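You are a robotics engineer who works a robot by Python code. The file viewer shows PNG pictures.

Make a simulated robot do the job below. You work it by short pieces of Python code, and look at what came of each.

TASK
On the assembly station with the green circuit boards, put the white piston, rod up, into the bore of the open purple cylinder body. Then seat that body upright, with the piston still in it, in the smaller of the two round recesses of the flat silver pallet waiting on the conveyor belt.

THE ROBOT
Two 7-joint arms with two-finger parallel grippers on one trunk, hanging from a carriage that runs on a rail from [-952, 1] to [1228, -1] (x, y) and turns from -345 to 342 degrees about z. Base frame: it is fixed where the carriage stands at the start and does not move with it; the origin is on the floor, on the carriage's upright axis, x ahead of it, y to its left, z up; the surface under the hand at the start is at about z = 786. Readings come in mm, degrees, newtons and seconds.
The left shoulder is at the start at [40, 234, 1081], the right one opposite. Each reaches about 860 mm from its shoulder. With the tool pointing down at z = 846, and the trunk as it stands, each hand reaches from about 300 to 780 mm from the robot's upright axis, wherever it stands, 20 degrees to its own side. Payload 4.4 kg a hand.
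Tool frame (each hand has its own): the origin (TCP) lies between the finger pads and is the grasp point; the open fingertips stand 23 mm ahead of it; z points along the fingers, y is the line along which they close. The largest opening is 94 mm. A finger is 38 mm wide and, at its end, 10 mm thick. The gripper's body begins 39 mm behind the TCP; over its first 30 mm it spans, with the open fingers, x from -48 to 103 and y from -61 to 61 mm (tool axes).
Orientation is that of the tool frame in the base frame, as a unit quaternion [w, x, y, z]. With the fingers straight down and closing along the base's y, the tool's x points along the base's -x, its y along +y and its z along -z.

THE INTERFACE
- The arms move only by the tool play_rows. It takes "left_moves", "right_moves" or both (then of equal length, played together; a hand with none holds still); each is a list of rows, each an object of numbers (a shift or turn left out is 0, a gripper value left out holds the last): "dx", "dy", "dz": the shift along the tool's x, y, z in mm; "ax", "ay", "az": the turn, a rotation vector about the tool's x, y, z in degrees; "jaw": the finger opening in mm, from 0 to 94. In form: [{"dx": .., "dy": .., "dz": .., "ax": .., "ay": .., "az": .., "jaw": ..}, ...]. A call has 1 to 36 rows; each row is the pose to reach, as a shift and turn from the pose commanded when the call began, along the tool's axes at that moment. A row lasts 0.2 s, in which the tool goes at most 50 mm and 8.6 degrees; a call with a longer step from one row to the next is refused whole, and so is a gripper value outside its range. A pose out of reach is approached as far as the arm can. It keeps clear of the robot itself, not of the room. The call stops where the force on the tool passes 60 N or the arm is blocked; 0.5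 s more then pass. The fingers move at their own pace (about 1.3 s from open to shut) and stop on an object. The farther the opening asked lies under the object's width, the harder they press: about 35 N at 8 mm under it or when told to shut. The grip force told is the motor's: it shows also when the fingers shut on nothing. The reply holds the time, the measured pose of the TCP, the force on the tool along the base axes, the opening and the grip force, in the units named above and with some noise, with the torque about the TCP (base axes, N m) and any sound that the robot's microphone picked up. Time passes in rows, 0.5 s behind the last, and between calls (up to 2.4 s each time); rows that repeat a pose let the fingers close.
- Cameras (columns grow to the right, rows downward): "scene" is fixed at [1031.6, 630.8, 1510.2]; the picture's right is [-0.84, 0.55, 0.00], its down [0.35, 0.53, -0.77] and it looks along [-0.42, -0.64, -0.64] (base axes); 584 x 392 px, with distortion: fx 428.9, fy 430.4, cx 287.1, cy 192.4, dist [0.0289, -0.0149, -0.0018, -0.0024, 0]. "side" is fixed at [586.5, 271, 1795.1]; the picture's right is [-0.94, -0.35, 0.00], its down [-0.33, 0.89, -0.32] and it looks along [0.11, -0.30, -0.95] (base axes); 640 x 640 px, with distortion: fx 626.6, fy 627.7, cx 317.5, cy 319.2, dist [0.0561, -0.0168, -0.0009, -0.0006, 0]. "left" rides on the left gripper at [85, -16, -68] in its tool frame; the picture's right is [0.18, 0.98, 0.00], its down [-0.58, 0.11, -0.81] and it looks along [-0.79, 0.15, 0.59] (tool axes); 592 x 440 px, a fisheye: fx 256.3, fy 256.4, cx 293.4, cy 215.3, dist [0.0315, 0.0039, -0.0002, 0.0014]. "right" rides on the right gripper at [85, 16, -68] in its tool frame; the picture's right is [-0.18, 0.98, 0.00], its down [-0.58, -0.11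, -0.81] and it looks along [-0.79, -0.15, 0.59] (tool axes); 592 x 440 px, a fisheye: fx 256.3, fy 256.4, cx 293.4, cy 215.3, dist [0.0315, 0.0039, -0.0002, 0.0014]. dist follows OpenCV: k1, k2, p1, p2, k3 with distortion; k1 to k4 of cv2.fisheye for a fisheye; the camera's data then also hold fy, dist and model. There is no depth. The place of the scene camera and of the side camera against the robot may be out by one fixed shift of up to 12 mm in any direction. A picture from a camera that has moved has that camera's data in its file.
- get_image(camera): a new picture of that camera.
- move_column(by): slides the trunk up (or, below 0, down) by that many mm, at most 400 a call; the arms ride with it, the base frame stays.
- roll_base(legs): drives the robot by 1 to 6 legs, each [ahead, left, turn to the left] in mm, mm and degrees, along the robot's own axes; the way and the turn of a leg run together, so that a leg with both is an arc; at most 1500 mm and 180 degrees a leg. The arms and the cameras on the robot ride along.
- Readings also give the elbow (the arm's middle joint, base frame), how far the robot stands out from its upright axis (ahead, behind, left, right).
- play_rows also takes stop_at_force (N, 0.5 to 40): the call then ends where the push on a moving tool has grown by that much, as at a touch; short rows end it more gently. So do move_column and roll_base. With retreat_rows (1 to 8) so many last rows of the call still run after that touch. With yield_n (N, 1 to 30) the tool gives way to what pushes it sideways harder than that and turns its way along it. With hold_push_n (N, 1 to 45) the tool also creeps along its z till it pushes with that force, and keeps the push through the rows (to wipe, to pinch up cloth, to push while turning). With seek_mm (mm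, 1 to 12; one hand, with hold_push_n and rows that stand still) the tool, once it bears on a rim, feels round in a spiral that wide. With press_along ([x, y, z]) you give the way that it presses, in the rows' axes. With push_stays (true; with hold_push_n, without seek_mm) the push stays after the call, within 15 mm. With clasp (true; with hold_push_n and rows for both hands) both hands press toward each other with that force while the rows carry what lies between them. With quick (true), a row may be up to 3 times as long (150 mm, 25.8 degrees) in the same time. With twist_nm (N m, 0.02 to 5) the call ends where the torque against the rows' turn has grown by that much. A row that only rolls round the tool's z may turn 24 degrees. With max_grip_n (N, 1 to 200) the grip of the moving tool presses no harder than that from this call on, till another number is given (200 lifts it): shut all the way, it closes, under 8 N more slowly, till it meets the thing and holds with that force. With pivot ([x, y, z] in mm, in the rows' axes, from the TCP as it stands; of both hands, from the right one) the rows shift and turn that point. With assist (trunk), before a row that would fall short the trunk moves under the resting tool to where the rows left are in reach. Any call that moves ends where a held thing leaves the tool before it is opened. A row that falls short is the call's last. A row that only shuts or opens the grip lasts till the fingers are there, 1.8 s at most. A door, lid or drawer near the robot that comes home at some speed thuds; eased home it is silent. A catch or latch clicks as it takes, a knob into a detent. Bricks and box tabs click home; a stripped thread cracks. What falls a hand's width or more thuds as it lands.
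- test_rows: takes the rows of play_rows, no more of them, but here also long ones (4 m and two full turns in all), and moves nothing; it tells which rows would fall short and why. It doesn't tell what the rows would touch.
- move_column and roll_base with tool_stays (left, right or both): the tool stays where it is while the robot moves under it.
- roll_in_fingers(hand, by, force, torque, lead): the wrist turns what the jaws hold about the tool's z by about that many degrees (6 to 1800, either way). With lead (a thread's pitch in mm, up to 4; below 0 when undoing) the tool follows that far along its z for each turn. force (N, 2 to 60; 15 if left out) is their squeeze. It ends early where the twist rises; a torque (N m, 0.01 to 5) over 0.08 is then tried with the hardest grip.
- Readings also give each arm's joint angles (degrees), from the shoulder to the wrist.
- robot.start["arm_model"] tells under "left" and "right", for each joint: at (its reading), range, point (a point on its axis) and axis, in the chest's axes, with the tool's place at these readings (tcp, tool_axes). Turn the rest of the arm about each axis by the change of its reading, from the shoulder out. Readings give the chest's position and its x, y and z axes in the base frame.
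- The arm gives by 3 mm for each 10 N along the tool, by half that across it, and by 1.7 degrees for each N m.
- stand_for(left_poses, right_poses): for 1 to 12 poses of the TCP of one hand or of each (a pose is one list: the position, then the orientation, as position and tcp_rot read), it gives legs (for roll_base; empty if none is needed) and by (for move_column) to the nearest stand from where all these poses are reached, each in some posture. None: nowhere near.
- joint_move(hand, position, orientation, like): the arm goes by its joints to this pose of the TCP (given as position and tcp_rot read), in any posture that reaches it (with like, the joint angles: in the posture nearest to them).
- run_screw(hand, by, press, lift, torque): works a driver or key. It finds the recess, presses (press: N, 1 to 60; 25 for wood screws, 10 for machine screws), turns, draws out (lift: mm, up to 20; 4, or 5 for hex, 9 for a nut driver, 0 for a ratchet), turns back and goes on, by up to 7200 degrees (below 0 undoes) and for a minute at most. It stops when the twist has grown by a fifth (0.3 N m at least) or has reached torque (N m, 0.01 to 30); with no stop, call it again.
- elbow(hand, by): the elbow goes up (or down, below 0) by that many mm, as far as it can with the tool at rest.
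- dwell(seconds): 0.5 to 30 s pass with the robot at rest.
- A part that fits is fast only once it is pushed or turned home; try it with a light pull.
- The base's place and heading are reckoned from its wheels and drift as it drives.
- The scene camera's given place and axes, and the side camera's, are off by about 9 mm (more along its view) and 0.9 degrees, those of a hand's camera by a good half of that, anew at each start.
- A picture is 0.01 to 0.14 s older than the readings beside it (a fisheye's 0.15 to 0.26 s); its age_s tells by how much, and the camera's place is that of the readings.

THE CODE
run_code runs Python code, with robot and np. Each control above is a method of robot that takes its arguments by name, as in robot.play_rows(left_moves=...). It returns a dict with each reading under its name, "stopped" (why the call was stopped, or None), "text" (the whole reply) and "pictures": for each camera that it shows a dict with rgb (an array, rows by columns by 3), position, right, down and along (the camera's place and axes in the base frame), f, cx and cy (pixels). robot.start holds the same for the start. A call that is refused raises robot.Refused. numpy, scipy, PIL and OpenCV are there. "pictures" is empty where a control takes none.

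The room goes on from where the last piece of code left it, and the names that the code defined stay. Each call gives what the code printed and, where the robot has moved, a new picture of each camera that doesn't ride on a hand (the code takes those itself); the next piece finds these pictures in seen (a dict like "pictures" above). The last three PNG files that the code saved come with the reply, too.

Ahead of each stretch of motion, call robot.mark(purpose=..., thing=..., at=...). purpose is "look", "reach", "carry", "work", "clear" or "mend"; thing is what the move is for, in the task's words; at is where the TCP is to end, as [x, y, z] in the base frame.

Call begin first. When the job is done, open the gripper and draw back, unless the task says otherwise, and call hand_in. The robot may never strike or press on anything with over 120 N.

Request:
begin()

```text
The code runs in /workdir/runs/start0.
time_s: 0.0
left_position: [572.8, 246.1, 1155.5]
left_tcp_rot: [0.0, 0.0, 1.0, 0.001]
left_ft_force: [-0.3, -0.1, -0.7]
left_wrist_torque: [0.02, -0.02, 0.04]
left_width: 94.2
left_grasp_force: 0.1
left_joint angles: [105.7, 36.5, -76.0, 78.2, -81.5, 115.2, -134.8]
left_elbow: [345.6, 432.2, 1176.4]
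right_position: [577.0, -291.7, 1148.8]
right_tcp_rot: [0.0, 0.0, 1.0, 0.0]
right_ft_force: [0.5, -1.0, -0.4]
right_wrist_torque: [0.0, 0.04, -0.01]
right_width: 94.0
right_grasp_force: 0.0
right_joint angles: [105.5, 40.5, -76.7, 77.1, -83.0, 115.2, -140.4]
right_elbow: [332.4, -454.2, 1170.9]
trunk travel left (down, up): [-218.0, 552.0]
robot x, y, heading: [-0.6, 0.8, 0.1]
stands out: [633.0, 94.0, 511.0, 531.0]
chest position: [0.2, 0.5, 1081.0]
chest axes: [[1.0, 0.0, 0.0], [0.0, 1.0, 0.0], [0.0, 0.0, 1.0]]
at 0 s; pictures: scene, side
```

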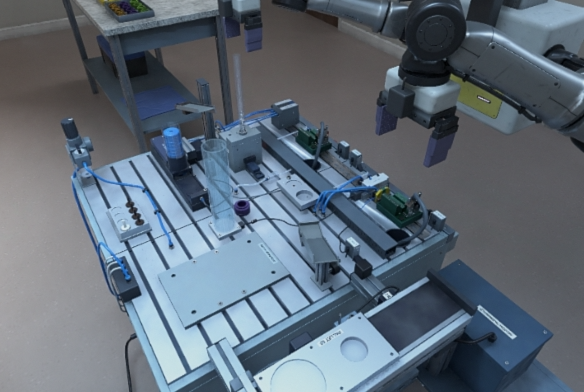

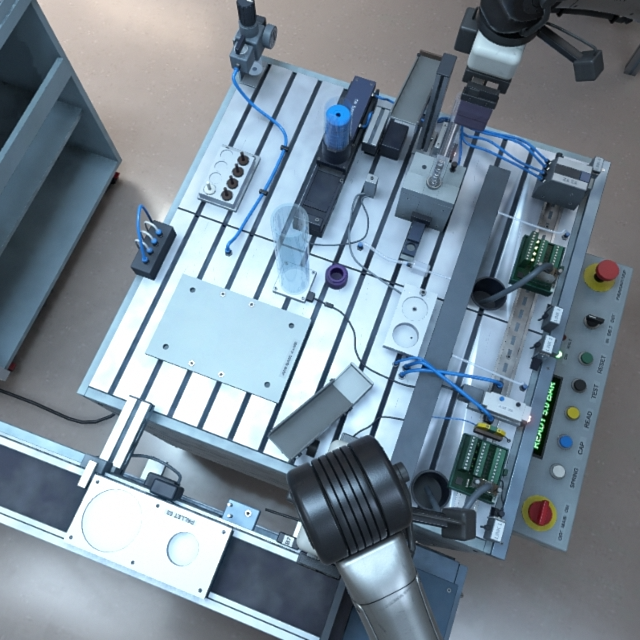

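```python
from PIL import Image
import cv2
print(robot.start.keys())
P=robot.start['pictures']
print({k:{kk:(vv if kk!='rgb' else vv.shape) for kk,vv in v.items()} for k,v in P.items()})
print(robot.start['arm_model'])
def crop(p,box,s,name):
    im=Image.fromarray(p['rgb'] if isinstance(p,dict) else p).crop(box)
    im=im.resize((int(im.width*s),int(im.height*s)),Image.BICUBIC); im.save(name)
crop(P['side'],(180,120,460,400),4,'a.png')
l=robot.get_image(camera='left'); r=robot.get_image(camera='right')
print(l.keys())
L=l['pictures']['left'];R=r['pictures']['right']
print({kk:(vv if kk!='rgb' else vv.shape) for kk,vv in L.items()})
crop(L,(0,0,592,440),2,'b.png');crop(R,(0,0,592,440),2,'c.png')
```

```text
dict_keys(['stopped', 'text', 'time_s', 'left_position', 'left_tcp_rot', 'left_ft_force', 'left_wrist_torque', 'left_width', 'left_grasp_force', 'left_joint angles', 'left_elbow', 'right_position', 'right_tcp_rot', 'right_ft_force', 'right_wrist_torque', 'right_width', 'right_grasp_force', 'right_joint angles', 'right_elbow', 'trunk travel left (down, up)', 'robot x, y, heading', 'stands out', 'chest position', 'chest axes', 'pictures', 'arm_model'])
{'scene': {'position': array([1031.6,  630.8, 1510.2]), 'right': array([-0.8371,  0.547 ,  0.    ]), 'down': array([ 0.3489,  0.534 , -0.7701]), 'along': array([-0.4213, -0.6447, -0.6379]), 'f': 428.9, 'cx': 287.1, 'cy': 192.4, 'fy': 430.4, 'dist': array([ 0.0289, -0.0149, -0.0018, -0.0024,  0.    ]), 'model': 'radial', 'age_s': 0.064, 'rgb': (392, 584, 3)}, 'right': {'position': array([ 491.1, -275.2, 1217.9]), 'right': array([ 1.850e-01,  9.827e-01, -8.000e-04]), 'down': array([ 0.5819, -0.1089,  0.8059]), 'along': array([ 0.7919, -0.1496, -0.5921]), 'f': 256.3, 'cx': 293.4, 'cy': 215.3, 'fy': 256.4, 'dist': array([ 0.0315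,  0.0039, -0.0002,  0.0014]), 'model': 'fisheye', 'age_s': 0.211, 'rgb': (440, 592, 3)}, 'left': {'position': array([ 487.8,  231.5, 1220.6]), 'right': array([-1.861e-01,  9.826e-01, -8.000e-04]), 'down': array([0.5808, 0.1107, 0.8064]), 'along': array([ 0.7924,  0.1496, -0.5913]), 'f': 256.3, 'cx': 293.4, 'cy': 215.3, 'fy': 256.4, 'dist': array([ 0.0315,  0.0039, -0.0002,  0.0014]), 'model': 'fisheye', 'age_s': 0.165, 'rgb': (440, 592, 3)}, 'side': {'position': array([ 586.5,  271. , 1795.1]), 'right': array([-0.9373, -0.3484,  0.    ]), 'down': array([-0.3305,  0.8892, -0.3163]), 'along': array([ 0.1102, -0.2965, -0.9487]), 'f': 626.6, 'cx': 317.5, 'cy': 319.2, 'fy': 627.7, 'dist': array([ 0.0561, -0.0168, -0.0009, -0.0006,  0.    ]), 'model': 'radial', 'age_s': 0.063, 'rgb': (640, 640, 3)}}
{'left': {'at': [105.7, 36.48, -76.0, 78.21, -81.51, 115.16, -134.78], 'range': [[-66.0, 170.0], [-23.0, 147.0], [-147.0, 147.0], [2.0, 144.0], [-164.0, 164.0], [-115.0, 115.0], [-172.0, 172.0]], 'point': [[40.0, 161.4, 0.0], [40.0, 234.4, 0.0], [127.0, 301.2, 24.5], [345.2, 432.6, 93.7], [432.2, 388.9, 142.1], [573.3, 246.8, 236.2], [573.3, 246.8, 181.2]], 'axis': [[0.0, -1.0, 0.0], [-0.2706, 0.0, 0.9627], [-0.774, -0.5946, -0.2176], [0.401, -0.1945, -0.8952], [-0.6377, 0.6422, -0.4252], [0.7097, 0.7046, -0.0002], [0.0001, 0.0002, 1.0]], 'slides': [False, False, False, False, False, False, False], 'tcp': [573.3, 246.7, 74.2], 'tool_axes': [[-1.0, -0.0003, 0.0001], [-0.0003, 1.0, -0.0002], [-0.0001, -0.0002, -1.0]]}, 'right': {'at': [105.47, 40.51, -76.74, 77.13, -82.96, 115.16, -140.41], 'range': [[-66.0, 170.0], [-23.0, 147.0], [-147.0, 147.0], [2.0, 144.0], [-164.0, 164.0], [-115.0, 115.0], [-172.0, 172.0]], 'point': [[40.0, -161.4, 0.0], [40.0, -234.3, 0.0], [122.3, -307.3, 22.8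], [331.6, -454.5, 88.2], [422.7, -419.3, 135.9], [577.1, -291.7, 230.0], [577.1, -291.7, 175.0]], 'axis': [[0.0, -1.0, 0.0], [0.2668, 0.0, -0.9638], [0.7328, -0.6495, 0.2029], [-0.4033, -0.1744, 0.8983], [0.6975, 0.5768, 0.4251], [-0.6373, 0.7706, 0.0], [0.0, -0.0001, -1.0]], 'slides': [False, False, False, False, False, False, False], 'tcp': [577.1, -291.7, 68.0], 'tool_axes': [[-1.0, 0.0, 0.0], [0.0, 1.0, -0.0001], [0.0, -0.0001, -1.0]]}}
dict_keys(['stopped', 'text', 'taken', 'pictures'])
{'position': array([ 487.8,  231.5, 1220.6]), 'right': array([-1.861e-01,  9.826e-01, -8.000e-04]), 'down': array([0.5808, 0.1107, 0.8064]), 'along': array([ 0.7924,  0.1496, -0.5913]), 'f': 256.3, 'cx': 293.4, 'cy': 215.3, 'fy': 256.4, 'dist': array([ 0.0315,  0.0039, -0.0002,  0.0014]), 'model': 'fisheye', 'age_s': 0.165, 'rgb': (440, 592, 3)}
at 0 s; pictures: a.png, b.png, c.png
```

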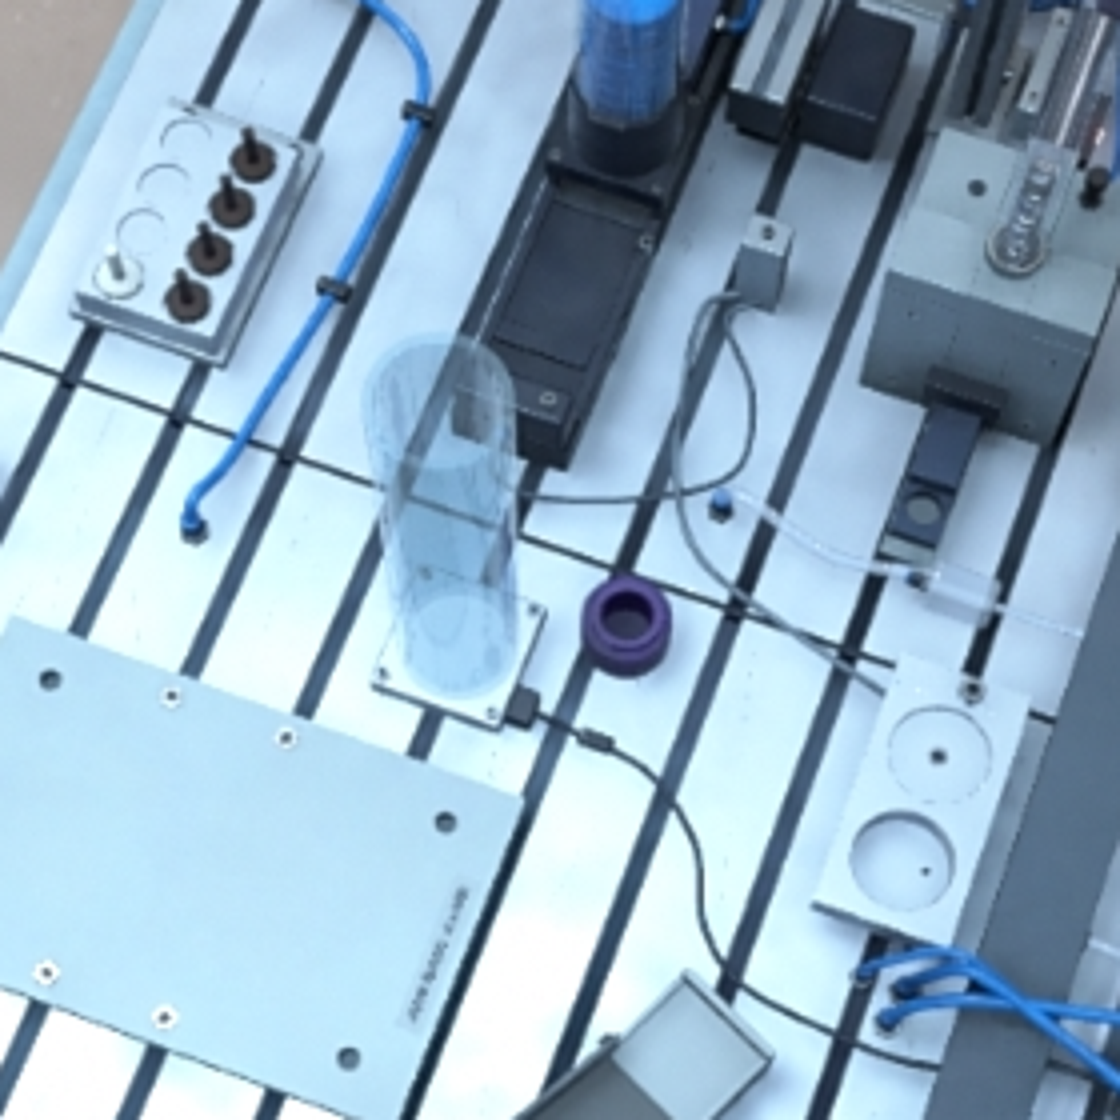

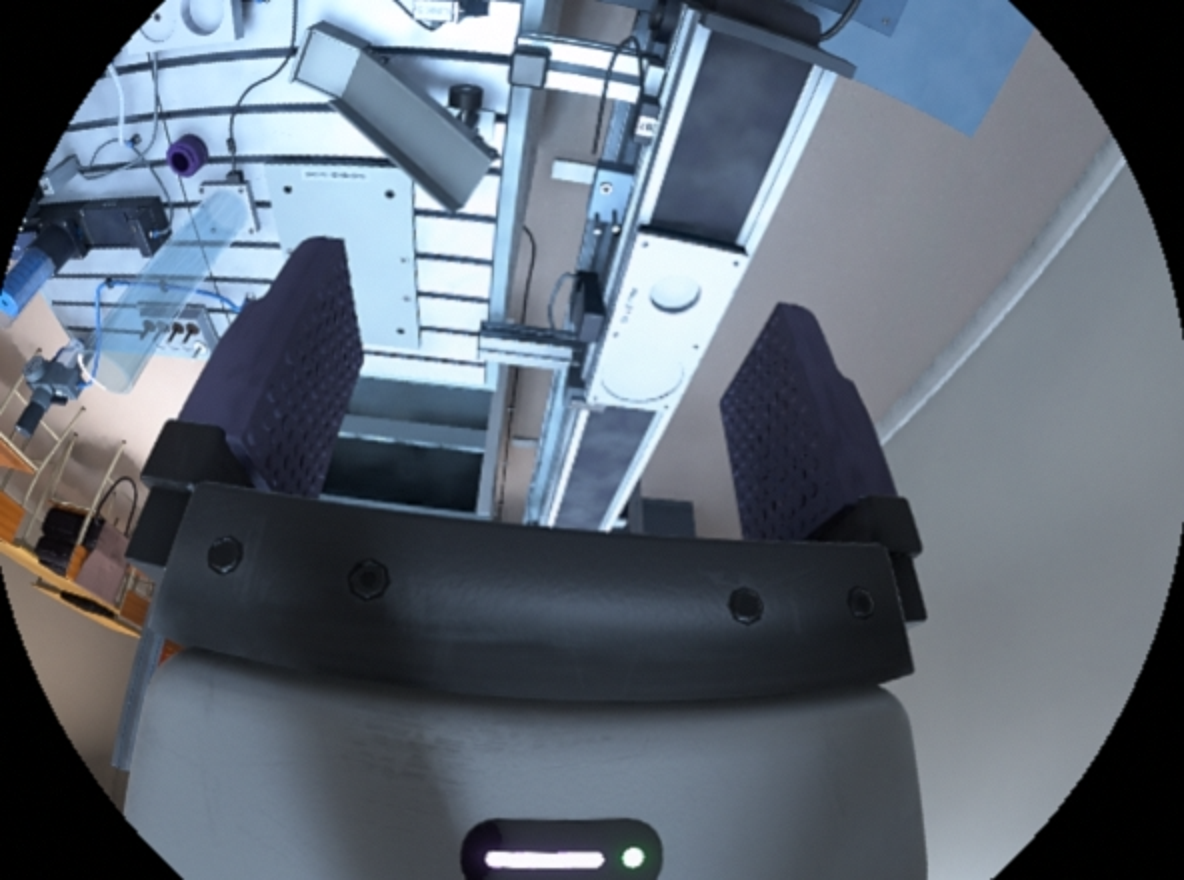

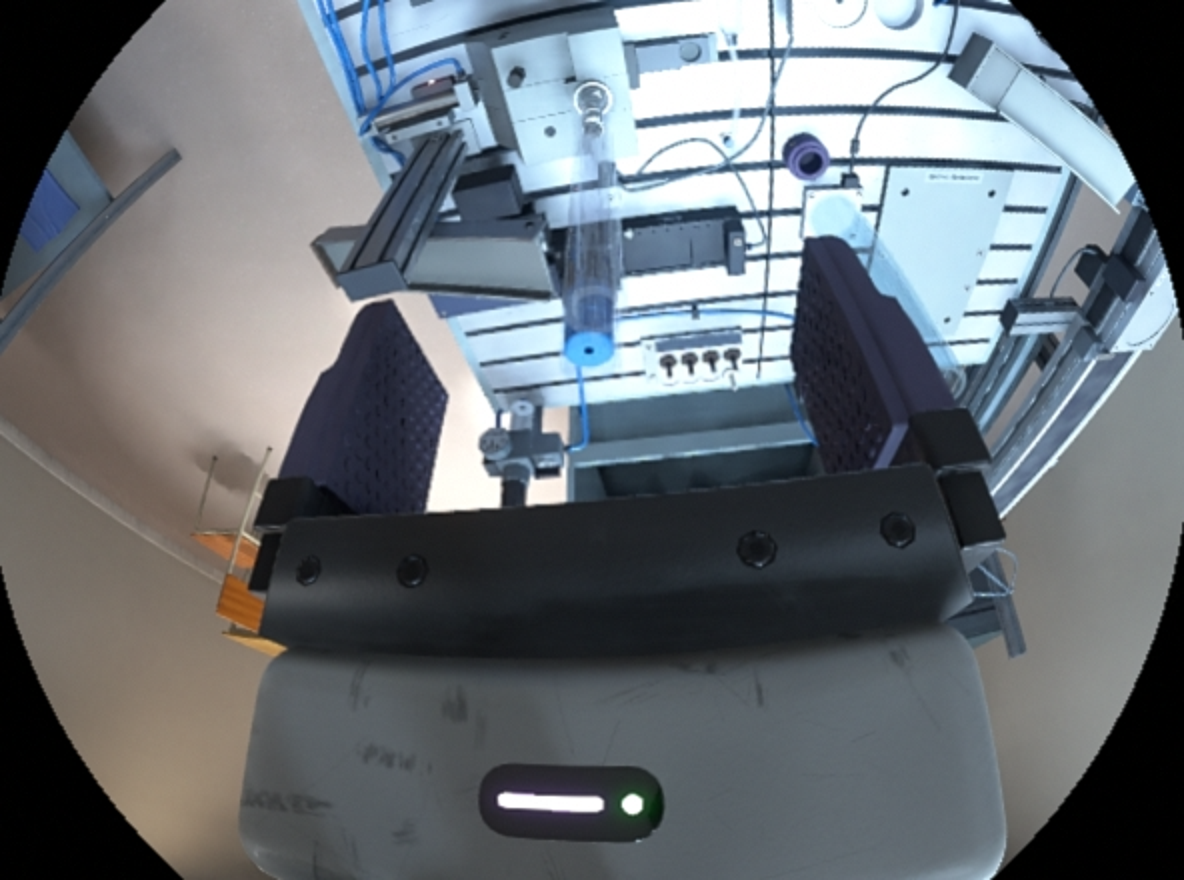

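```python
from scipy.spatial.transform import Rotation as Rot
from scipy.optimize import least_squares
from PIL import ImageDraw
np.set_printoptions(precision=2,suppress=True)
def K(p): return np.array([[p['f'],0,p['cx']],[0,p['fy'],p['cy']],[0,0,1.]])
def Rm(p): return np.array([p['right'],p['down'],p['along']])
def ray(p,uv):
    a=np.array(uv,float).reshape(-1,1,2)
    if p['model']=='fisheye':
        xd=(a[0,0,0]-p['cx'])/p['f']; yd=(a[0,0,1]-p['cy'])/p['fy']
        td=np.hypot(xd,yd); k=p['dist']; t=td
        for i in range(20): t=td/(1+k[0]*t**2+k[1]*t**4+k[2]*t**6+k[3]*t**8)
        v=np.array([np.sin(t)*xd/max(td,1e-9),np.sin(t)*yd/max(td,1e-9),np.cos(t)])
    else:
        n=cv2.undistortPoints(a,K(p),np.array(p['dist']))[0,0]; v=np.array([n[0],n[1],1.])
    d=Rm(p).T@v
    return np.array(p['position'],float),d/np.linalg.norm(d)
def proj(p,X):
    X=np.atleast_2d(np.array(X,float)); c=(X-p['position'])@Rm(p).T
    if p['model']=='fisheye':
        r=np.hypot(c[:,0],c[:,1]); t=np.arctan2(r,c[:,2]); k=p['dist']
        td=t*(1+k[0]*t**2+k[1]*t**4+k[2]*t**6+k[3]*t**8)
        o=np.stack([p['cx']+p['f']*td*c[:,0]/r,p['cy']+p['fy']*td*c[:,1]/r],1)
    else:
        o=cv2.projectPoints(c.reshape(-1,1,3),np.zeros(3),np.zeros(3),K(p),np.array(p['dist']))[0][:,0]
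    return o if len(o)>1 else o[0]
def onz(p,uv,z):
    o,d=ray(p,uv); return o+d*(z-o[2])/d[2]
def tri(obs):
    A=np.zeros((3,3));b=np.zeros(3);rs=[ray(p,uv) for p,uv in obs]
    for o,d in rs:
        M=np.eye(3)-np.outer(d,d);A+=M;b+=M@o
    X=np.linalg.solve(A,b)
    return X,[round(float(np.linalg.norm(np.cross(X-o,d))),1) for o,d in rs]
def gcrop(p,box,s,name=None,step=10,gamma=1.0,pts=None):
    a=p['rgb'] if isinstance(p,dict) else p
    if gamma!=1: a=(255*(a/255.)**gamma)
    a=np.clip(a,0,255).astype(np.uint8)
    im=Image.fromarray(a).crop(box); im=im.resize((int(im.width*s),int(im.height*s)),Image.BICUBIC)
    d=ImageDraw.Draw(im)
    for x in range((box[0]//step+1)*step,box[2],step):
        X=(x-box[0]+.5)*s; d.line([X,0,X,8],fill='red'); d.text((X+2,8),str(x),fill='red')
        for y in range((box[1]//step+1)*step,box[3],step):
            Y=(y-box[1]+.5)*s; d.rectangle([X-.6,Y-.6,X+.6,Y+.6],fill='red')
    for y in range((box[1]//step+1)*step,box[3],step):
        Y=(y-box[1]+.5)*s; d.line([0,Y,8,Y],fill='red'); d.text((10,Y-5),str(y),fill='red')
    if pts is not None:
        for u,v in np.atleast_2d(pts):
            X=(u-box[0]+.5)*s;Y=(v-box[1]+.5)*s; d.ellipse([X-1.5,Y-1.5,X+1.5,Y+1.5],fill=(0,255,0))
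    if name: im.save(name)
    return im
def avg(cam,n=6):
    ps=[robot.get_image(camera=cam)['pictures'][cam] for i in range(n)]
    q=dict(ps[-1]); q['rgb']=np.mean([p['rgb'].astype(float) for p in ps],0).astype(np.uint8)
    for k in ['position','right','down','along']: q[k]=np.mean([p[k] for p in ps],0)
    return q
S0=avg('side');C0=avg('scene');L0=avg('left');R0=avg('right')
gcrop(C0,(90,110,330,290),5,'a.png')
gcrop(S0,(60,440,260,620),5,'b.png',gamma=2)
gcrop(C0,(220,270,440,392),5,'c.png')
```

```text
at 0 s; pictures: a.png, b.png, c.png
```

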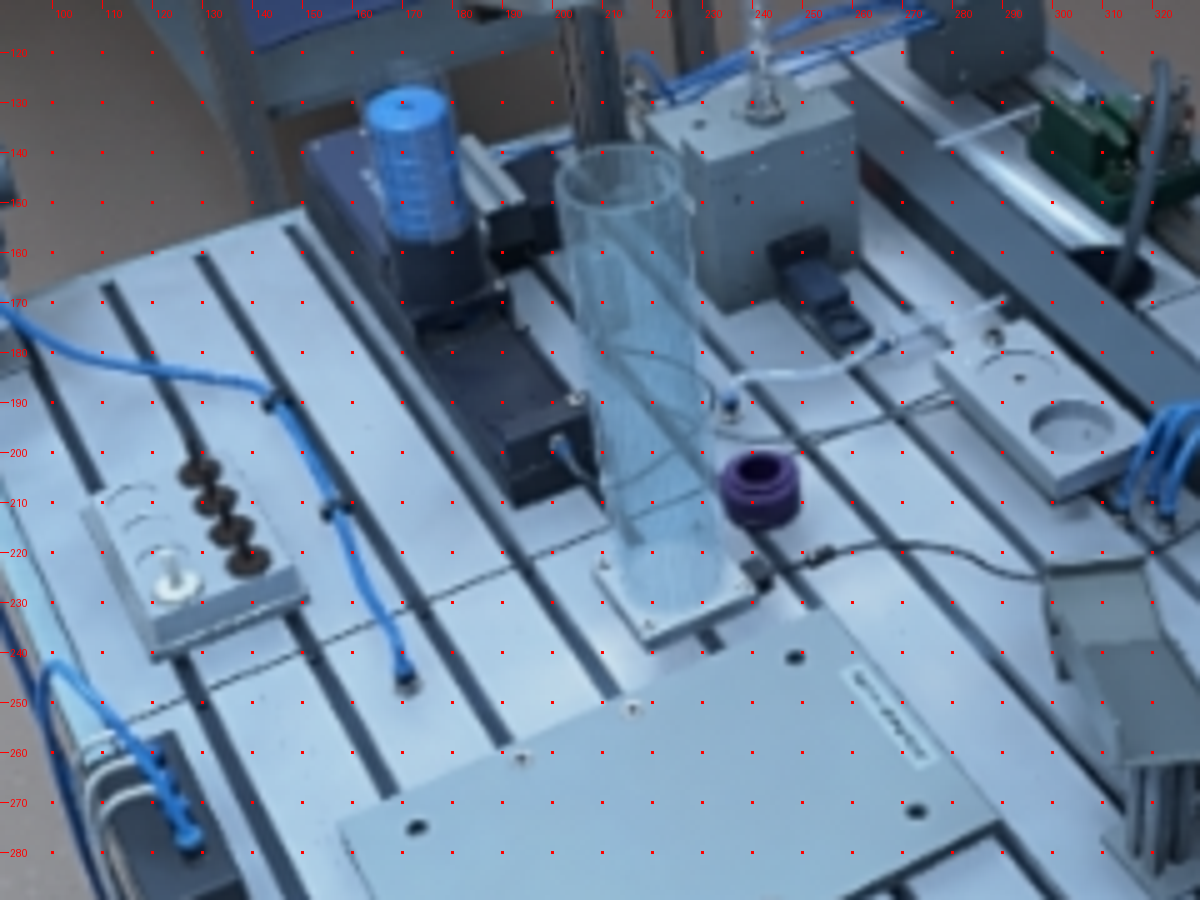

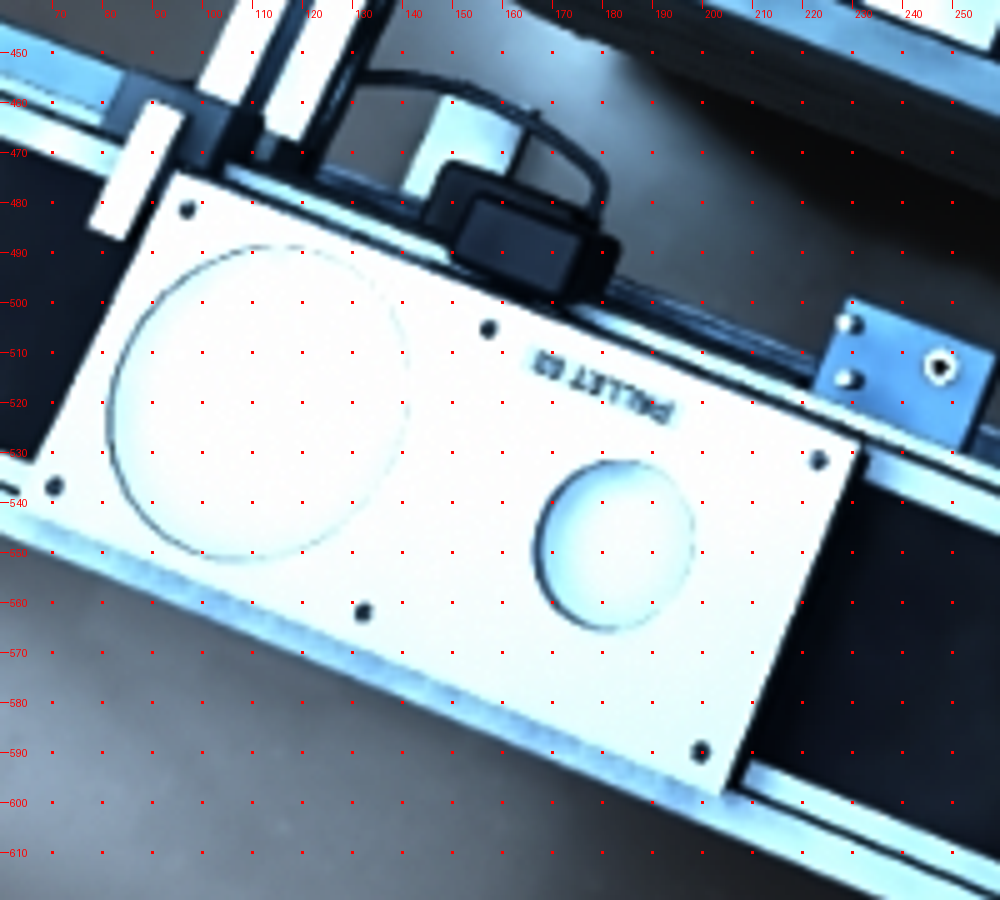

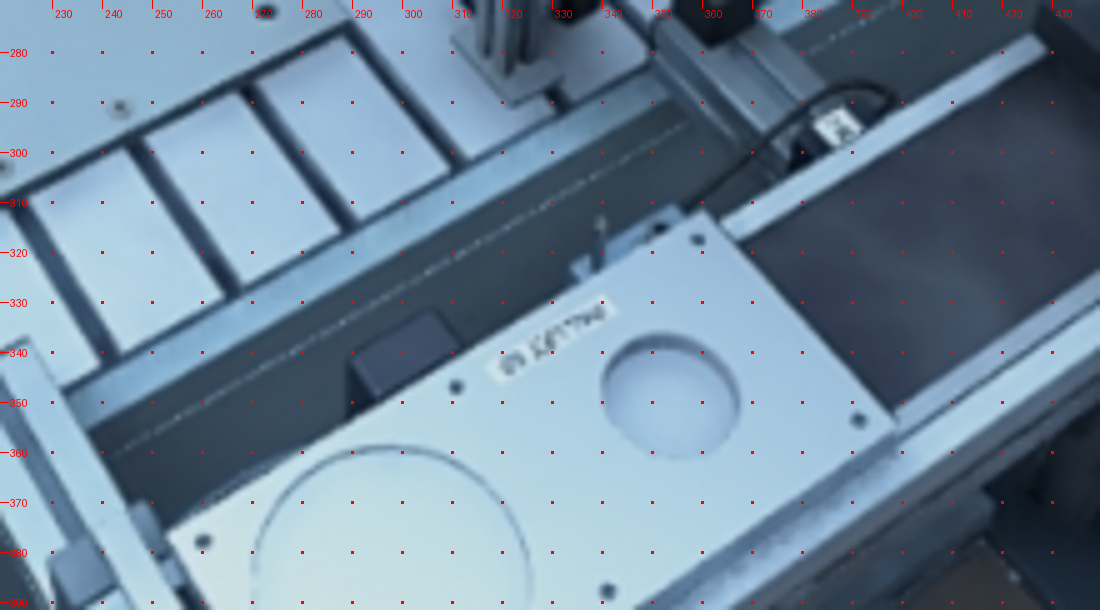

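```python
gcrop(S0,(140,130,380,410),4.5,'a.png',gamma=1.5)
gcrop(L0,(50,40,390,220),4,'b.png',gamma=1.5)
gcrop(R0,(300,50,520,210),5,'c.png',gamma=1.5)
```

```text
at 0 s; pictures: a.png, b.png, c.png
```

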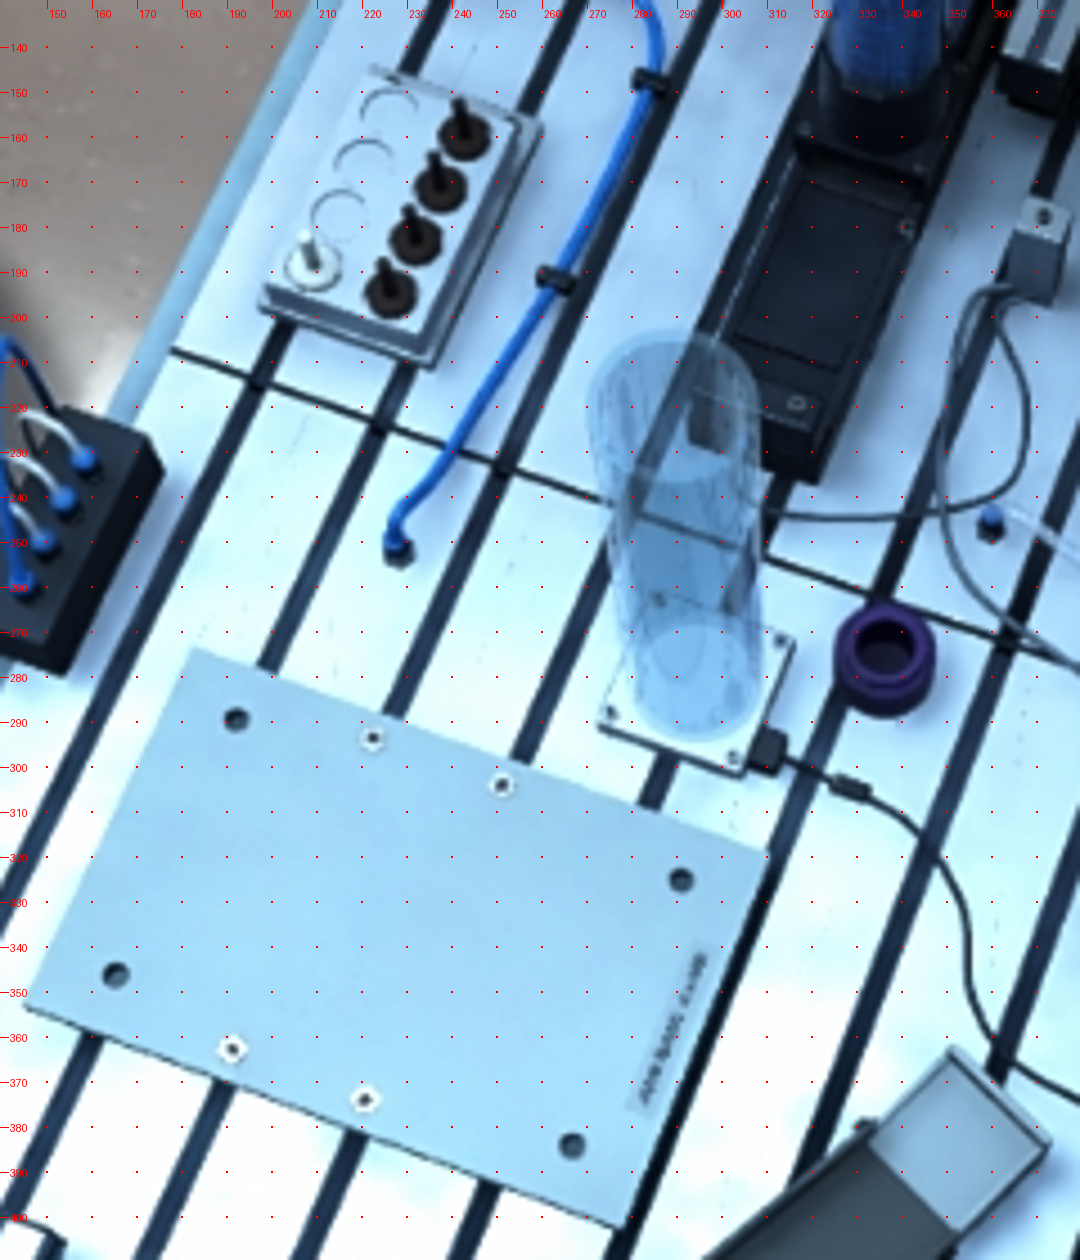

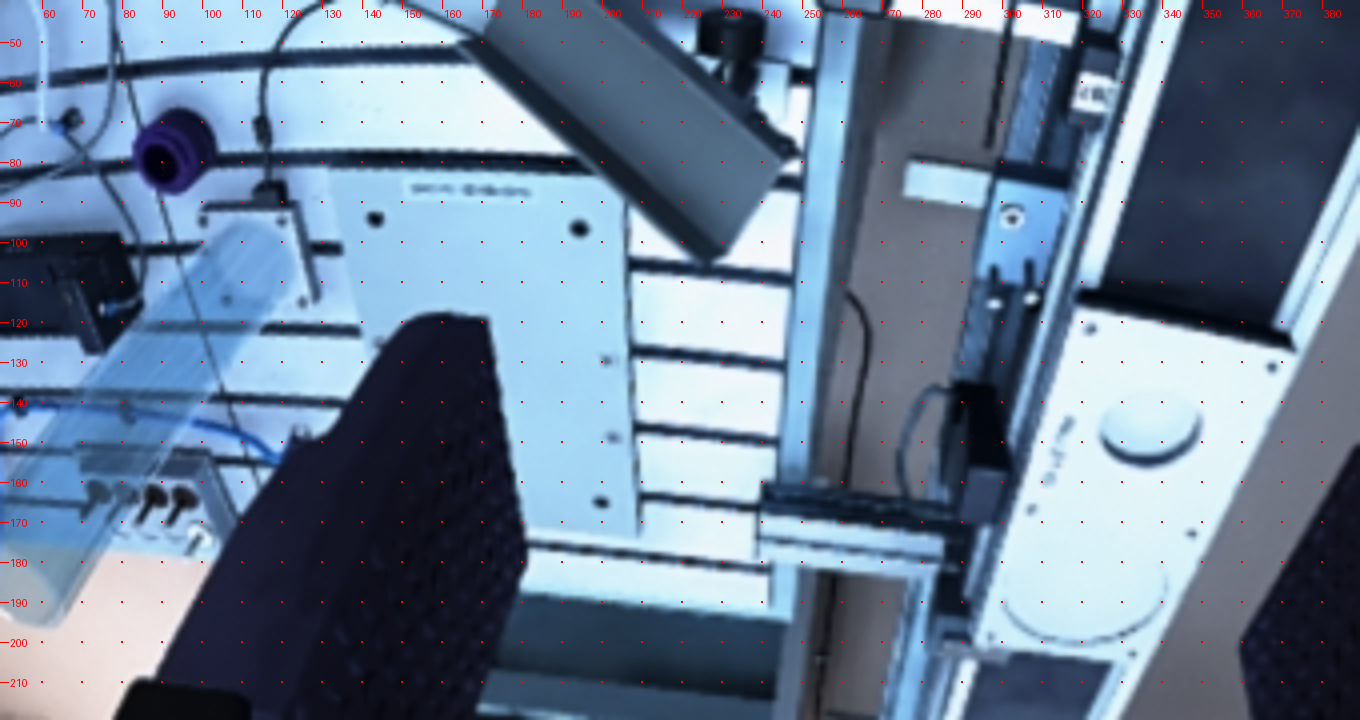

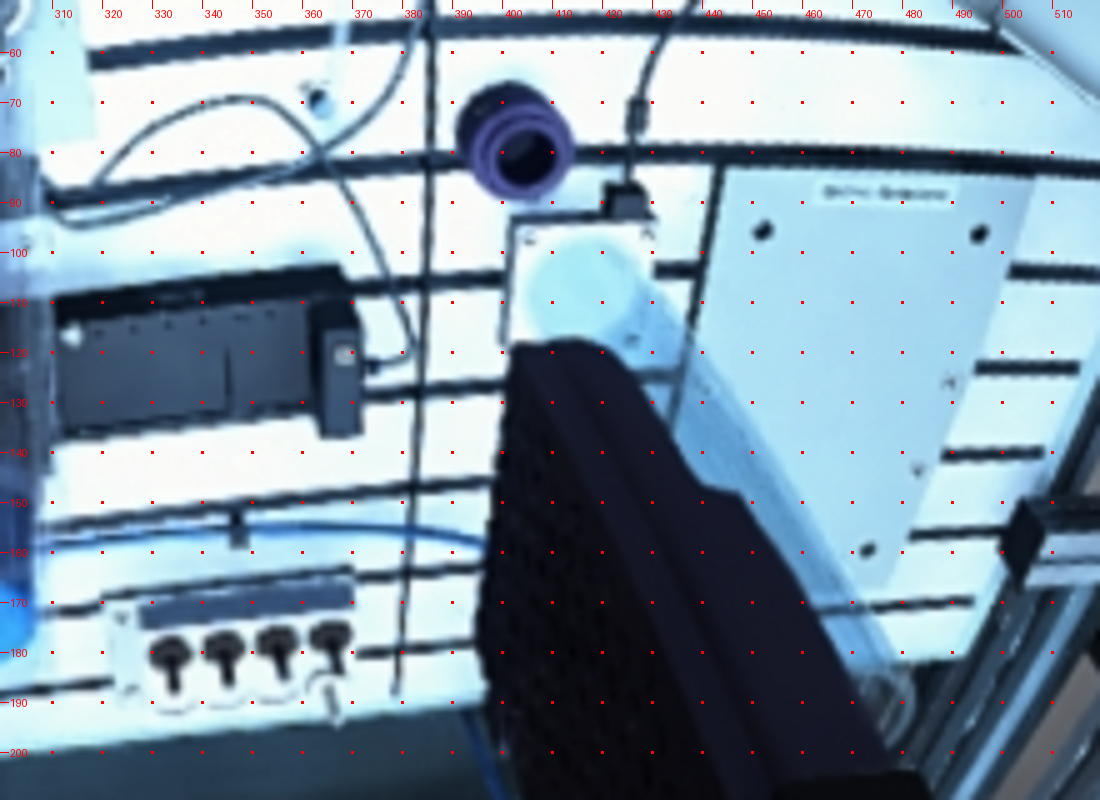

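```python
def px(box,s,X,Y): return np.array([box[0]+X/s-.5,box[1]+Y/s-.5])
def blob(p,uv,r=3):
    g=p['rgb'].astype(float).mean(2); uv=np.array(uv,float)
    for it in range(4):
        x0,y0=int(round(uv[0])),int(round(uv[1])); R_=int(r+1)
        ys,xs=np.mgrid[y0-R_:y0+R_+1,x0-R_:x0+R_+1]; w=g[ys,xs]; m=np.hypot(xs-uv[0],ys-uv[1])<=r
        bg=np.percentile(w[m],70); lo=w[m].min(); ww=np.clip(bg-w-0.2*(bg-lo),0,None)*m
        uv=np.array([(ww*xs).sum(),(ww*ys).sum()])/ww.sum()
    return uv
sa=lambda X,Y:px((140,130),4.5,X,Y); sb=lambda X,Y:px((60,440),5,X,Y)
ca=lambda X,Y:px((90,110),5,X,Y); cb=lambda X,Y:px((220,270),5,X,Y)
la=lambda X,Y:px((50,40),4,X,Y); ra=lambda X,Y:px((300,50),5,X,Y)
views={'S':S0,'C':C0,'L':L0,'R':R0}
OB={
'A':{'S':sa(681,880),'C':ca(795,657),'L':la(375,219),'R':ra(763,231)},
'B':{'S':sa(572,1146),'C':ca(917,811),'L':la(579,229),'R':ra(979,234)},
'Cc':{'S':sa(116,975),'L':la(601,502),'R':ra(868,550)},
'D':{'S':sa(236,720),'C':ca(417,827)},
'e':{'S':sa(501,785),'C':ca(632,709)},
'f':{'S':sa(373,738),'C':ca(521,759)},
'g':{'S':sa(364,1100),'C':cb(120,107),'L':la(606,360),'R':ra(950,382)},
'h':{'S':sa(232,1049),'L':la(613,437),'R':ra(918,469)},
't1':{'S':sa(780,640),'L':la(203,221),'R':ra(530,237)},
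't2':{'S':sa(733,757),'L':la(282,221),'R':ra(648,233)},
't3':{'S':sa(611,712),'L':la(303,301),'C':ca(648,625)},
'p1':{'S':sb(819,460),'C':cb(698,239),'L':la(1091,328)},
'p2':{'S':sb(700,752),'C':cb(859,419),'L':la(1272,367)},
'p3':{'S':sb(488,329),'C':cb(456,387),'L':la(1032,509)},
'p4':{'S':sb(363,612),'C':cb(608,591),'L':la(1192,533)},
'p5':{'S':sb(187,209),'C':cb(204,541),'L':la(991,637)},
'p6':{'S':sb(54,486),'L':la(1132,653)},
'k':{'S':sb(940,367),'L':la(1012,217)},
}
for n,o in OB.items():
    for v in o:
        b=blob(views[v],o[v],4 if n in('A','B','Cc','D') else 2.5)
        if np.linalg.norm(b-o[v])<1: o[v]=b
        else: print(n,v,b,o[v])
OB['bore']={'S':sa(884,648),'C':ca(759,466),'L':la(158,162),'R':ra(527,156)}
OB['rodtop']={'S':sa(305,236),'C':ca(170,553),'R':ra(337,718)}
OB['d1top']={'S':sa(384,262),'L':la(169,522),'R':ra(340,672)}
OB['d2top']={'S':sa(409,209),'L':la(140,519),'R':ra(286,678)}
OB['d3top']={'S':sa(433,155),'R':ra(229,684)}
OB['d4top']={'S':sa(458,102),'R':ra(174,690)}
camof={'S':'side','C':'scene','L':'left','R':'right'}
cams=['side','scene','left','right']
def corr(p,e):
    q=dict(p); R_=Rm(p); q['position']=p['position']+R_.T@e[:3]
    Rn=Rot.from_rotvec(np.radians(e[3:6])).as_matrix()@R_
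    q['right'],q['down'],q['along']=Rn; return q
def BA(OB,views,extra=None,verbose=True):
    names=[n for n in OB if len(OB[n])>1]; vs=list(views)
    X0=np.array([tri([(views[v],uv) for v,uv in OB[n].items()])[0] for n in names])
    nv=len(vs)
    def unpack(x):
        E=dict(zip(cams,x[:24].reshape(4,6))); Ev=dict(zip(vs,x[24:24+6*nv].reshape(nv,6)))
        V={v:corr(views[v],E[camof[v]]+Ev[v]) for v in vs}
        return E,Ev,V,dict(zip(names,x[24+6*nv:].reshape(-1,3)))
    def res(x):
        E,Ev,V,X=unpack(x); r=[]
        for v in vs:
            ns=[n for n in names if v in OB[n]]
            if ns: r.append(((np.atleast_2d(proj(V[v],[X[n] for n in ns]))-np.array([OB[n][v] for n in ns]))/0.35).ravel())
        for c in cams:
            s=np.array([8,8,10,.55,.55,.55]) if c in('side','scene') else np.array([2.7,2.7,3.6,.32,.32,.32])
            r.append(E[c]/s)
        for v in vs:
            s=np.array([.01]*3+[.001]*3) if camof[v] in('side','scene') else np.array([.7]*3+[.12]*3)
            r.append(Ev[v]/s)
        if extra: r.append(np.array(extra(E,V,X)).ravel())
        return np.concatenate(r)
    s=least_squares(res,np.concatenate([np.zeros(24+6*nv),X0.ravel()]),loss='soft_l1',f_scale=2)
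    E,Ev,V,X=unpack(s.x)
    cov=np.linalg.inv(s.jac.T@s.jac); sd=np.sqrt(np.diag(cov))
    if verbose:
        print('cost',s.cost)
        for i,c in enumerate(cams): print(c,E[c],sd[6*i:6*i+6])
        for v in vs:
            if camof[v] in ('left','right'): print(v,Ev[v])
        for i,n in enumerate(names): print(n,X[n],sd[24+6*nv+3*i:27+6*nv+3*i],{v:round(float(np.linalg.norm(proj(V[v],X[n])-uv)),1) for v,uv in OB[n].items()})
    return E,V,X
E,V,X=BA(OB,views)
```

```text
t1 R [404.45  97.68] [405.5  96.9]
t2 S [303.82 298.73] [302.39 297.72]
t2 R [427.74  92.28] [429.1  96.1]
t3 C [218.92 237.93] [219.1 234.5]
cost 16.214053879843796
side [ 0.82 -4.47  3.18  0.63 -0.32  0.29] [4.9  5.37 5.35 0.3  0.3  0.22]
scene [-5.92 -6.01 20.86  0.06  0.45  0.  ] [4.53 4.9  7.23 0.29 0.25 0.29]
left [ 3.86  0.21  1.5   0.19 -0.08  0.08] [3.04 2.25 2.67 0.25 0.23 0.21]
right [-1.37  0.51 -0.45 -0.02  0.19  0.12] [2.71 2.35 2.73 0.27 0.26 0.22]
L [ 0.21  0.01  0.06  0.03 -0.01  0.01]
R [-0.09  0.03 -0.02 -0.    0.03  0.02]
A [732.49 -12.43 791.89] [3.54 2.93 4.7 ] {'S': 0.3, 'C': 0.1, 'L': 0.2, 'R': 0.2}
B [732.8   94.46 791.79] [3.54 3.08 4.71] {'S': 0.1, 'C': 0.2, 'L': 0.1, 'R': 0.1}
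Cc [913.13  94.   791.4 ] [4.72 3.27 5.16] {'S': 0.1, 'L': 0.0, 'R': 0.1}
D [912.6  -12.66 791.58] [4.6  3.2  4.97] {'S': 0.2, 'C': 0.2}
e [808.29 -23.18 792.62] [3.96 3.08 4.96] {'S': 0.1, 'C': 0.1}
f [861.09 -23.91 791.73] [4.27 3.14 4.97] {'S': 0.1, 'C': 0.1}
g [808.64 105.27 792.87] [3.94 3.17 4.78] {'S': 0.2, 'C': 0.1, 'L': 0.3, 'R': 0.2}
h [860.86 105.09 792.76] [4.34 3.23 5.03] {'S': 0.1, 'L': 0.1, 'R': 0.0}
t1 [ 730.62 -113.36  795.48] [3.56 2.97 4.71] {'S': 0.2, 'L': 0.3, 'R': 0.1}
t2 [731.37 -64.22 794.83] [3.54 2.93 4.68] {'S': 0.4, 'L': 0.5, 'R': 0.2}
t3 [780.6  -63.84 795.62] [3.82 3.04 4.88] {'S': 0.2, 'L': 0.1, 'C': 0.2}
p1 [698.1  320.93 879.15] [3.33 3.88 4.1 ] {'S': 0.2, 'C': 0.0, 'L': 0.2}
p2 [698.37 398.14 879.09] [3.42 4.37 4.14] {'S': 0.0, 'C': 0.0, 'L': 0.0}
p3 [797.51 320.68 879.1 ] [3.81 3.96 4.09] {'S': 0.1, 'C': 0.1, 'L': 0.2}
p4 [797.55 397.94 878.86] [3.89 4.44 4.14] {'S': 0.2, 'C': 0.1, 'L': 0.2}
p5 [889.52 320.72 880.19] [4.37 4.05 4.14] {'S': 0.3, 'C': 0.2, 'L': 0.3}
p6 [890.02 397.94 878.33] [4.51 4.55 4.51] {'S': 0.0, 'L': 0.0}
k [681.05 287.6  831.56] [3.39 3.76 4.92] {'S': 0.0, 'L': 0.1}
bore [ 691.12 -121.21  806.97] [3.37 2.92 4.6 ] {'S': 0.6, 'C': 0.4, 'L': 0.4, 'R': 0.1}
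rodtop [ 954.52 -191.32  830.24] [4.92 3.42 4.83] {'S': 0.3, 'C': 0.4, 'R': 0.1}
d1top [ 922.32 -191.59  830.46] [4.74 3.36 4.87] {'S': 0.2, 'L': 0.2, 'R': 0.2}
d2top [ 922.48 -216.25  830.07] [4.77 3.45 4.91] {'S': 0.2, 'L': 0.3, 'R': 0.2}
d3top [ 923.21 -241.88  829.58] [4.8  3.56 4.94] {'S': 0.0, 'R': 0.0}
d4top [ 923.12 -266.92  829.58] [4.83 3.67 4.99] {'S': 0.0, 'R': 0.0}
at 0 s; pictures: none, as the robot has not moved
```

```python
def circ(c,r,n=48):
    t=np.linspace(0,2*np.pi,n,endpoint=False); return np.array(c,float)+r*np.stack([np.cos(t),np.sin(t),0*t],1)
def multi(Vs,c,half,name,pts=None,size=480,gamma=1.0,cols=2):
    ims=[]
    for p in Vs:
        uv=proj(p,c); d=np.linalg.norm(np.array(c)-p['position']); h=int(half*p['f']/d)+1
        box=(int(uv[0])-h,int(uv[1])-h,int(uv[0])+h,int(uv[1])+h)
        ims.append(gcrop(p,box,size/(2*h),None,gamma=gamma,pts=None if pts is None else proj(p,pts),step=10 if h<50 else 20))
    rows=(len(ims)+cols-1)//cols
    o=Image.new('RGB',(size*cols,size*rows))
    for i,im in enumerate(ims): o.paste(im,(size*(i%cols),size*(i//cols)))
    o.save(name)
multi(V.values(),[691,-121,797],32,'a.png',gamma=.6)
multi(V.values(),[954.5,-191.3,818],30,'b.png',gamma=2)
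print('tube top',tri([(V['S'],sa(674,405)),(V['C'],ca(618,178))]))
print('table pts',tri([(V['S'],sa(503,468)),(V['C'],ca(524,567))]),tri([(V['S'],sa(379,425)),(V['C'],ca(415,611))]),tri([(V['S'],sa(257,381)),(V['C'],ca(308,655))]))
print('blue top',tri([(V['S'],(338,115)),(V['C'],ca(408,106)),(V['R'],(294.5,175))]))
gcrop(C0,(150,30,330,200),5,'c.png')
```

```text
tube top (array([ 756.2 ,  -89.59, 1017.24]), [0.3, 0.3])
table pts (array([ 833.24, -114.72,  829.43]), [18.2, 18.2]) (array([ 884.19, -116.29,  827.31]), [17.3, 17.3]) (array([ 933.4 , -116.63,  827.17]), [17.7, 17.7])
blue top (array([ 768.86, -328.71,  931.98]), [0.5, 0.2, 0.6])
at 0 s; pictures: a.png, b.png, c.png
```

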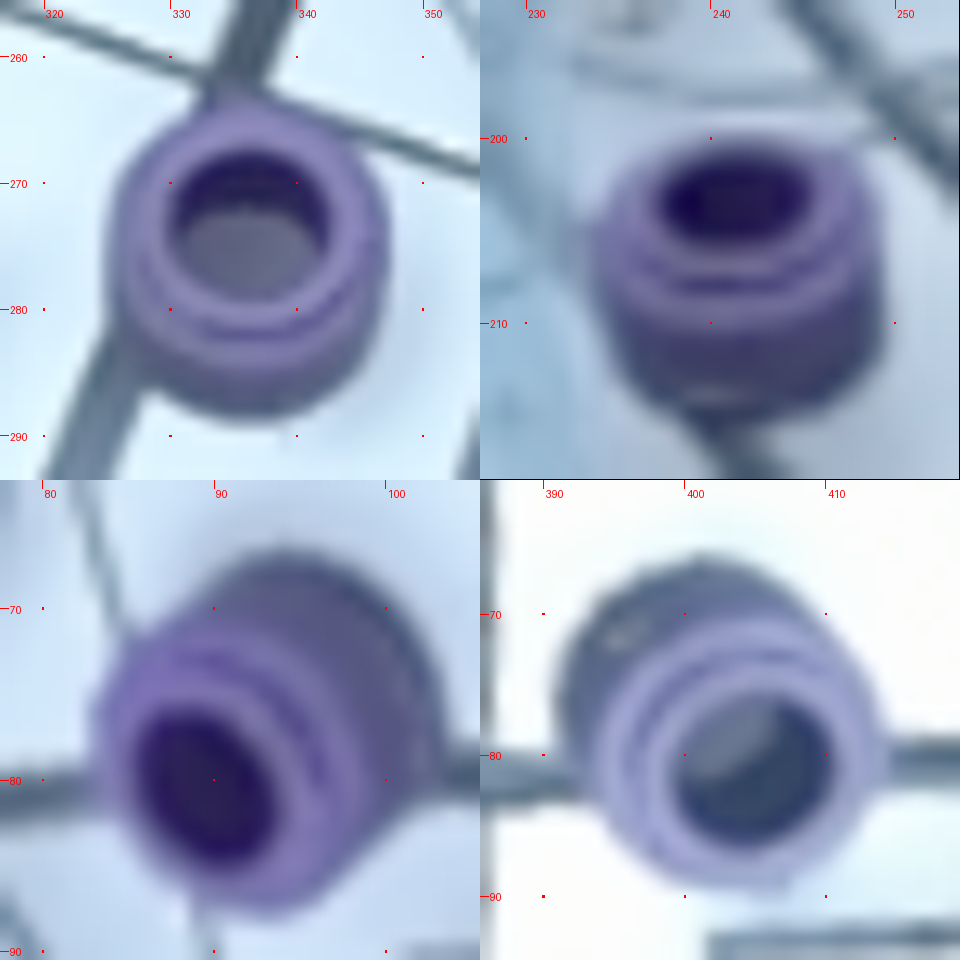

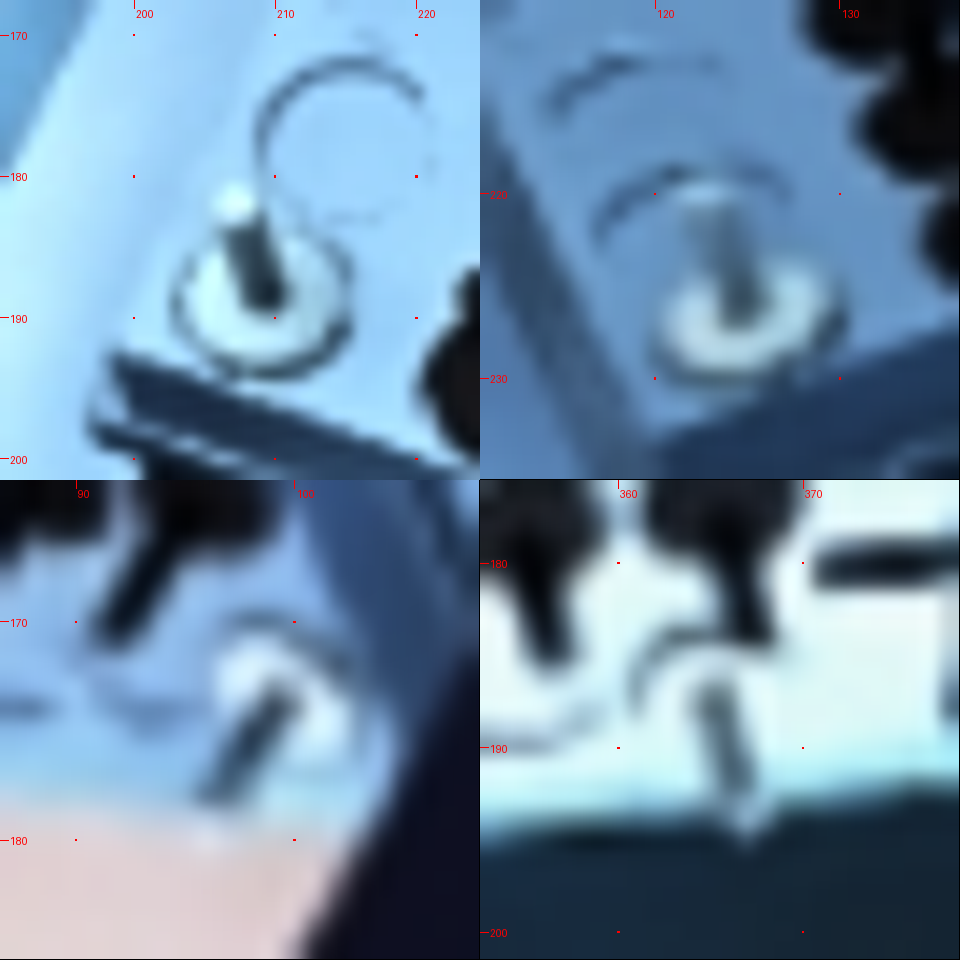

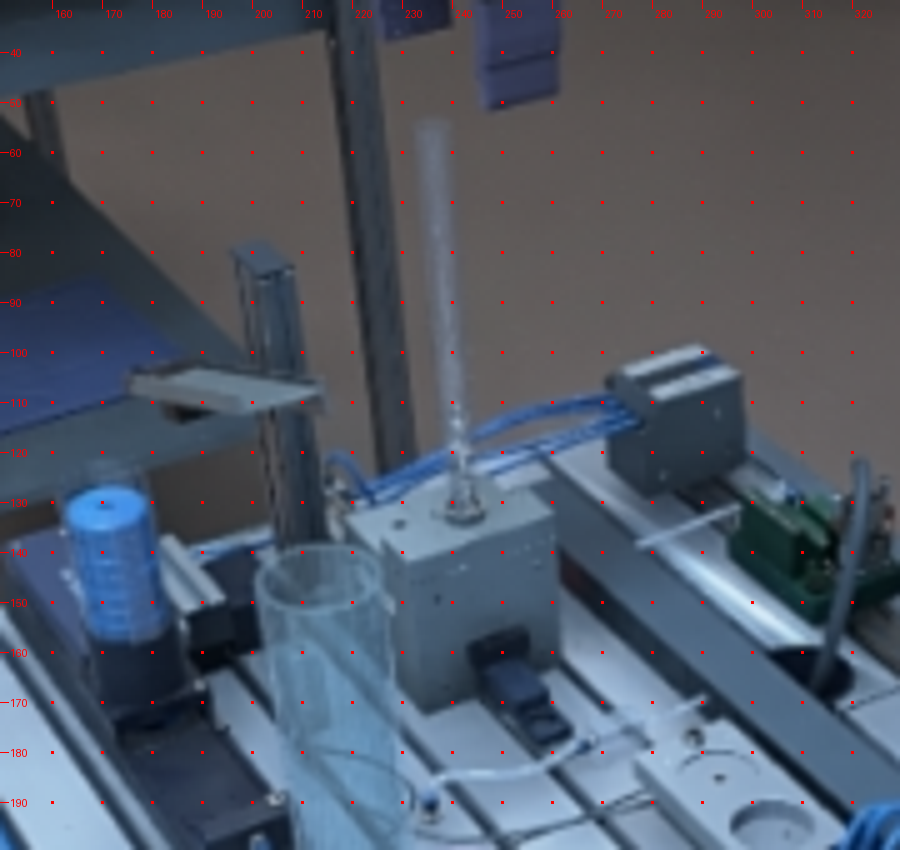

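```python
print('table pts',tri([(V['S'],sa(503,468)),(V['C'],ca(415,611))]),tri([(V['S'],sa(379,425)),(V['C'],ca(308,655))]),tri([(V['S'],sa(257,381)),(V['C'],ca(199,697))]))
cc=lambda X,Y:px((150,30),5,X,Y)
b=tri([(V['S'],(434,182)),(V['C'],cc(464,510)),(V['R'],(296,49))]);print('spring tube base',b)
def top_of(p,uv,xy):
    o,d=ray(p,uv); t=np.dot(np.array(xy)-o[:2],d[:2])/np.dot(d[:2],d[:2]); return o+t*d
print('spring top',top_of(V['C'],cc(432,122),b[0][:2]))
print('post top',tri([(V['C'],cc(262,255)),(V['R'],(186,141))]))
print('tube dia',np.linalg.norm(onz(V['C'],ca(555,183),1017)-onz(V['C'],ca(681,173),1017)))
B=np.array([691.3,-121.2])
pts=np.vstack([circ([*B,809],11.5,20),circ([*B,809],16,20),circ([*B,804],20,20),circ([*B,786],20,20)])
multi(V.values(),[691,-121,797],32,'a.png',gamma=.6,pts=pts)
Pp=np.array([954.5,-191.3])
pts=np.vstack([circ([*Pp,830],2.5,8),circ([*Pp,809],2.5,8),circ([*Pp,809],10,20)])
multi(V.values(),[954.5,-191.3,818],30,'b.png',gamma=2,pts=pts)
Rc=onz(V['S'],sb(614,546),879);print(Rc)
pts=np.vstack([circ(Rc,22.5,24),circ(Rc-[0,0,7],22.5,24)])
multi([V['S'],V['C'],V['L']],Rc,35,'c.png',gamma=2,pts=pts)
```

```text
table pts (array([ 862.42, -150.97,  776.41]), [0.6, 0.6]) (array([ 914.88, -150.25,  777.07]), [0.3, 0.3]) (array([ 965.77, -148.9 ,  780.27]), [0.3, 0.3])
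spring tube base (array([ 589.53, -294.03,  888.22]), [1.0, 0.6, 0.8])
spring top [ 588.96 -293.76 1100.45]
post top (array([ 631.51, -429.19,  991.16]), [0.2, 0.2])
tube dia 50.738171417006434
[741.64 359.65 879.  ]
at 0 s; pictures: a.png, b.png, c.png
```

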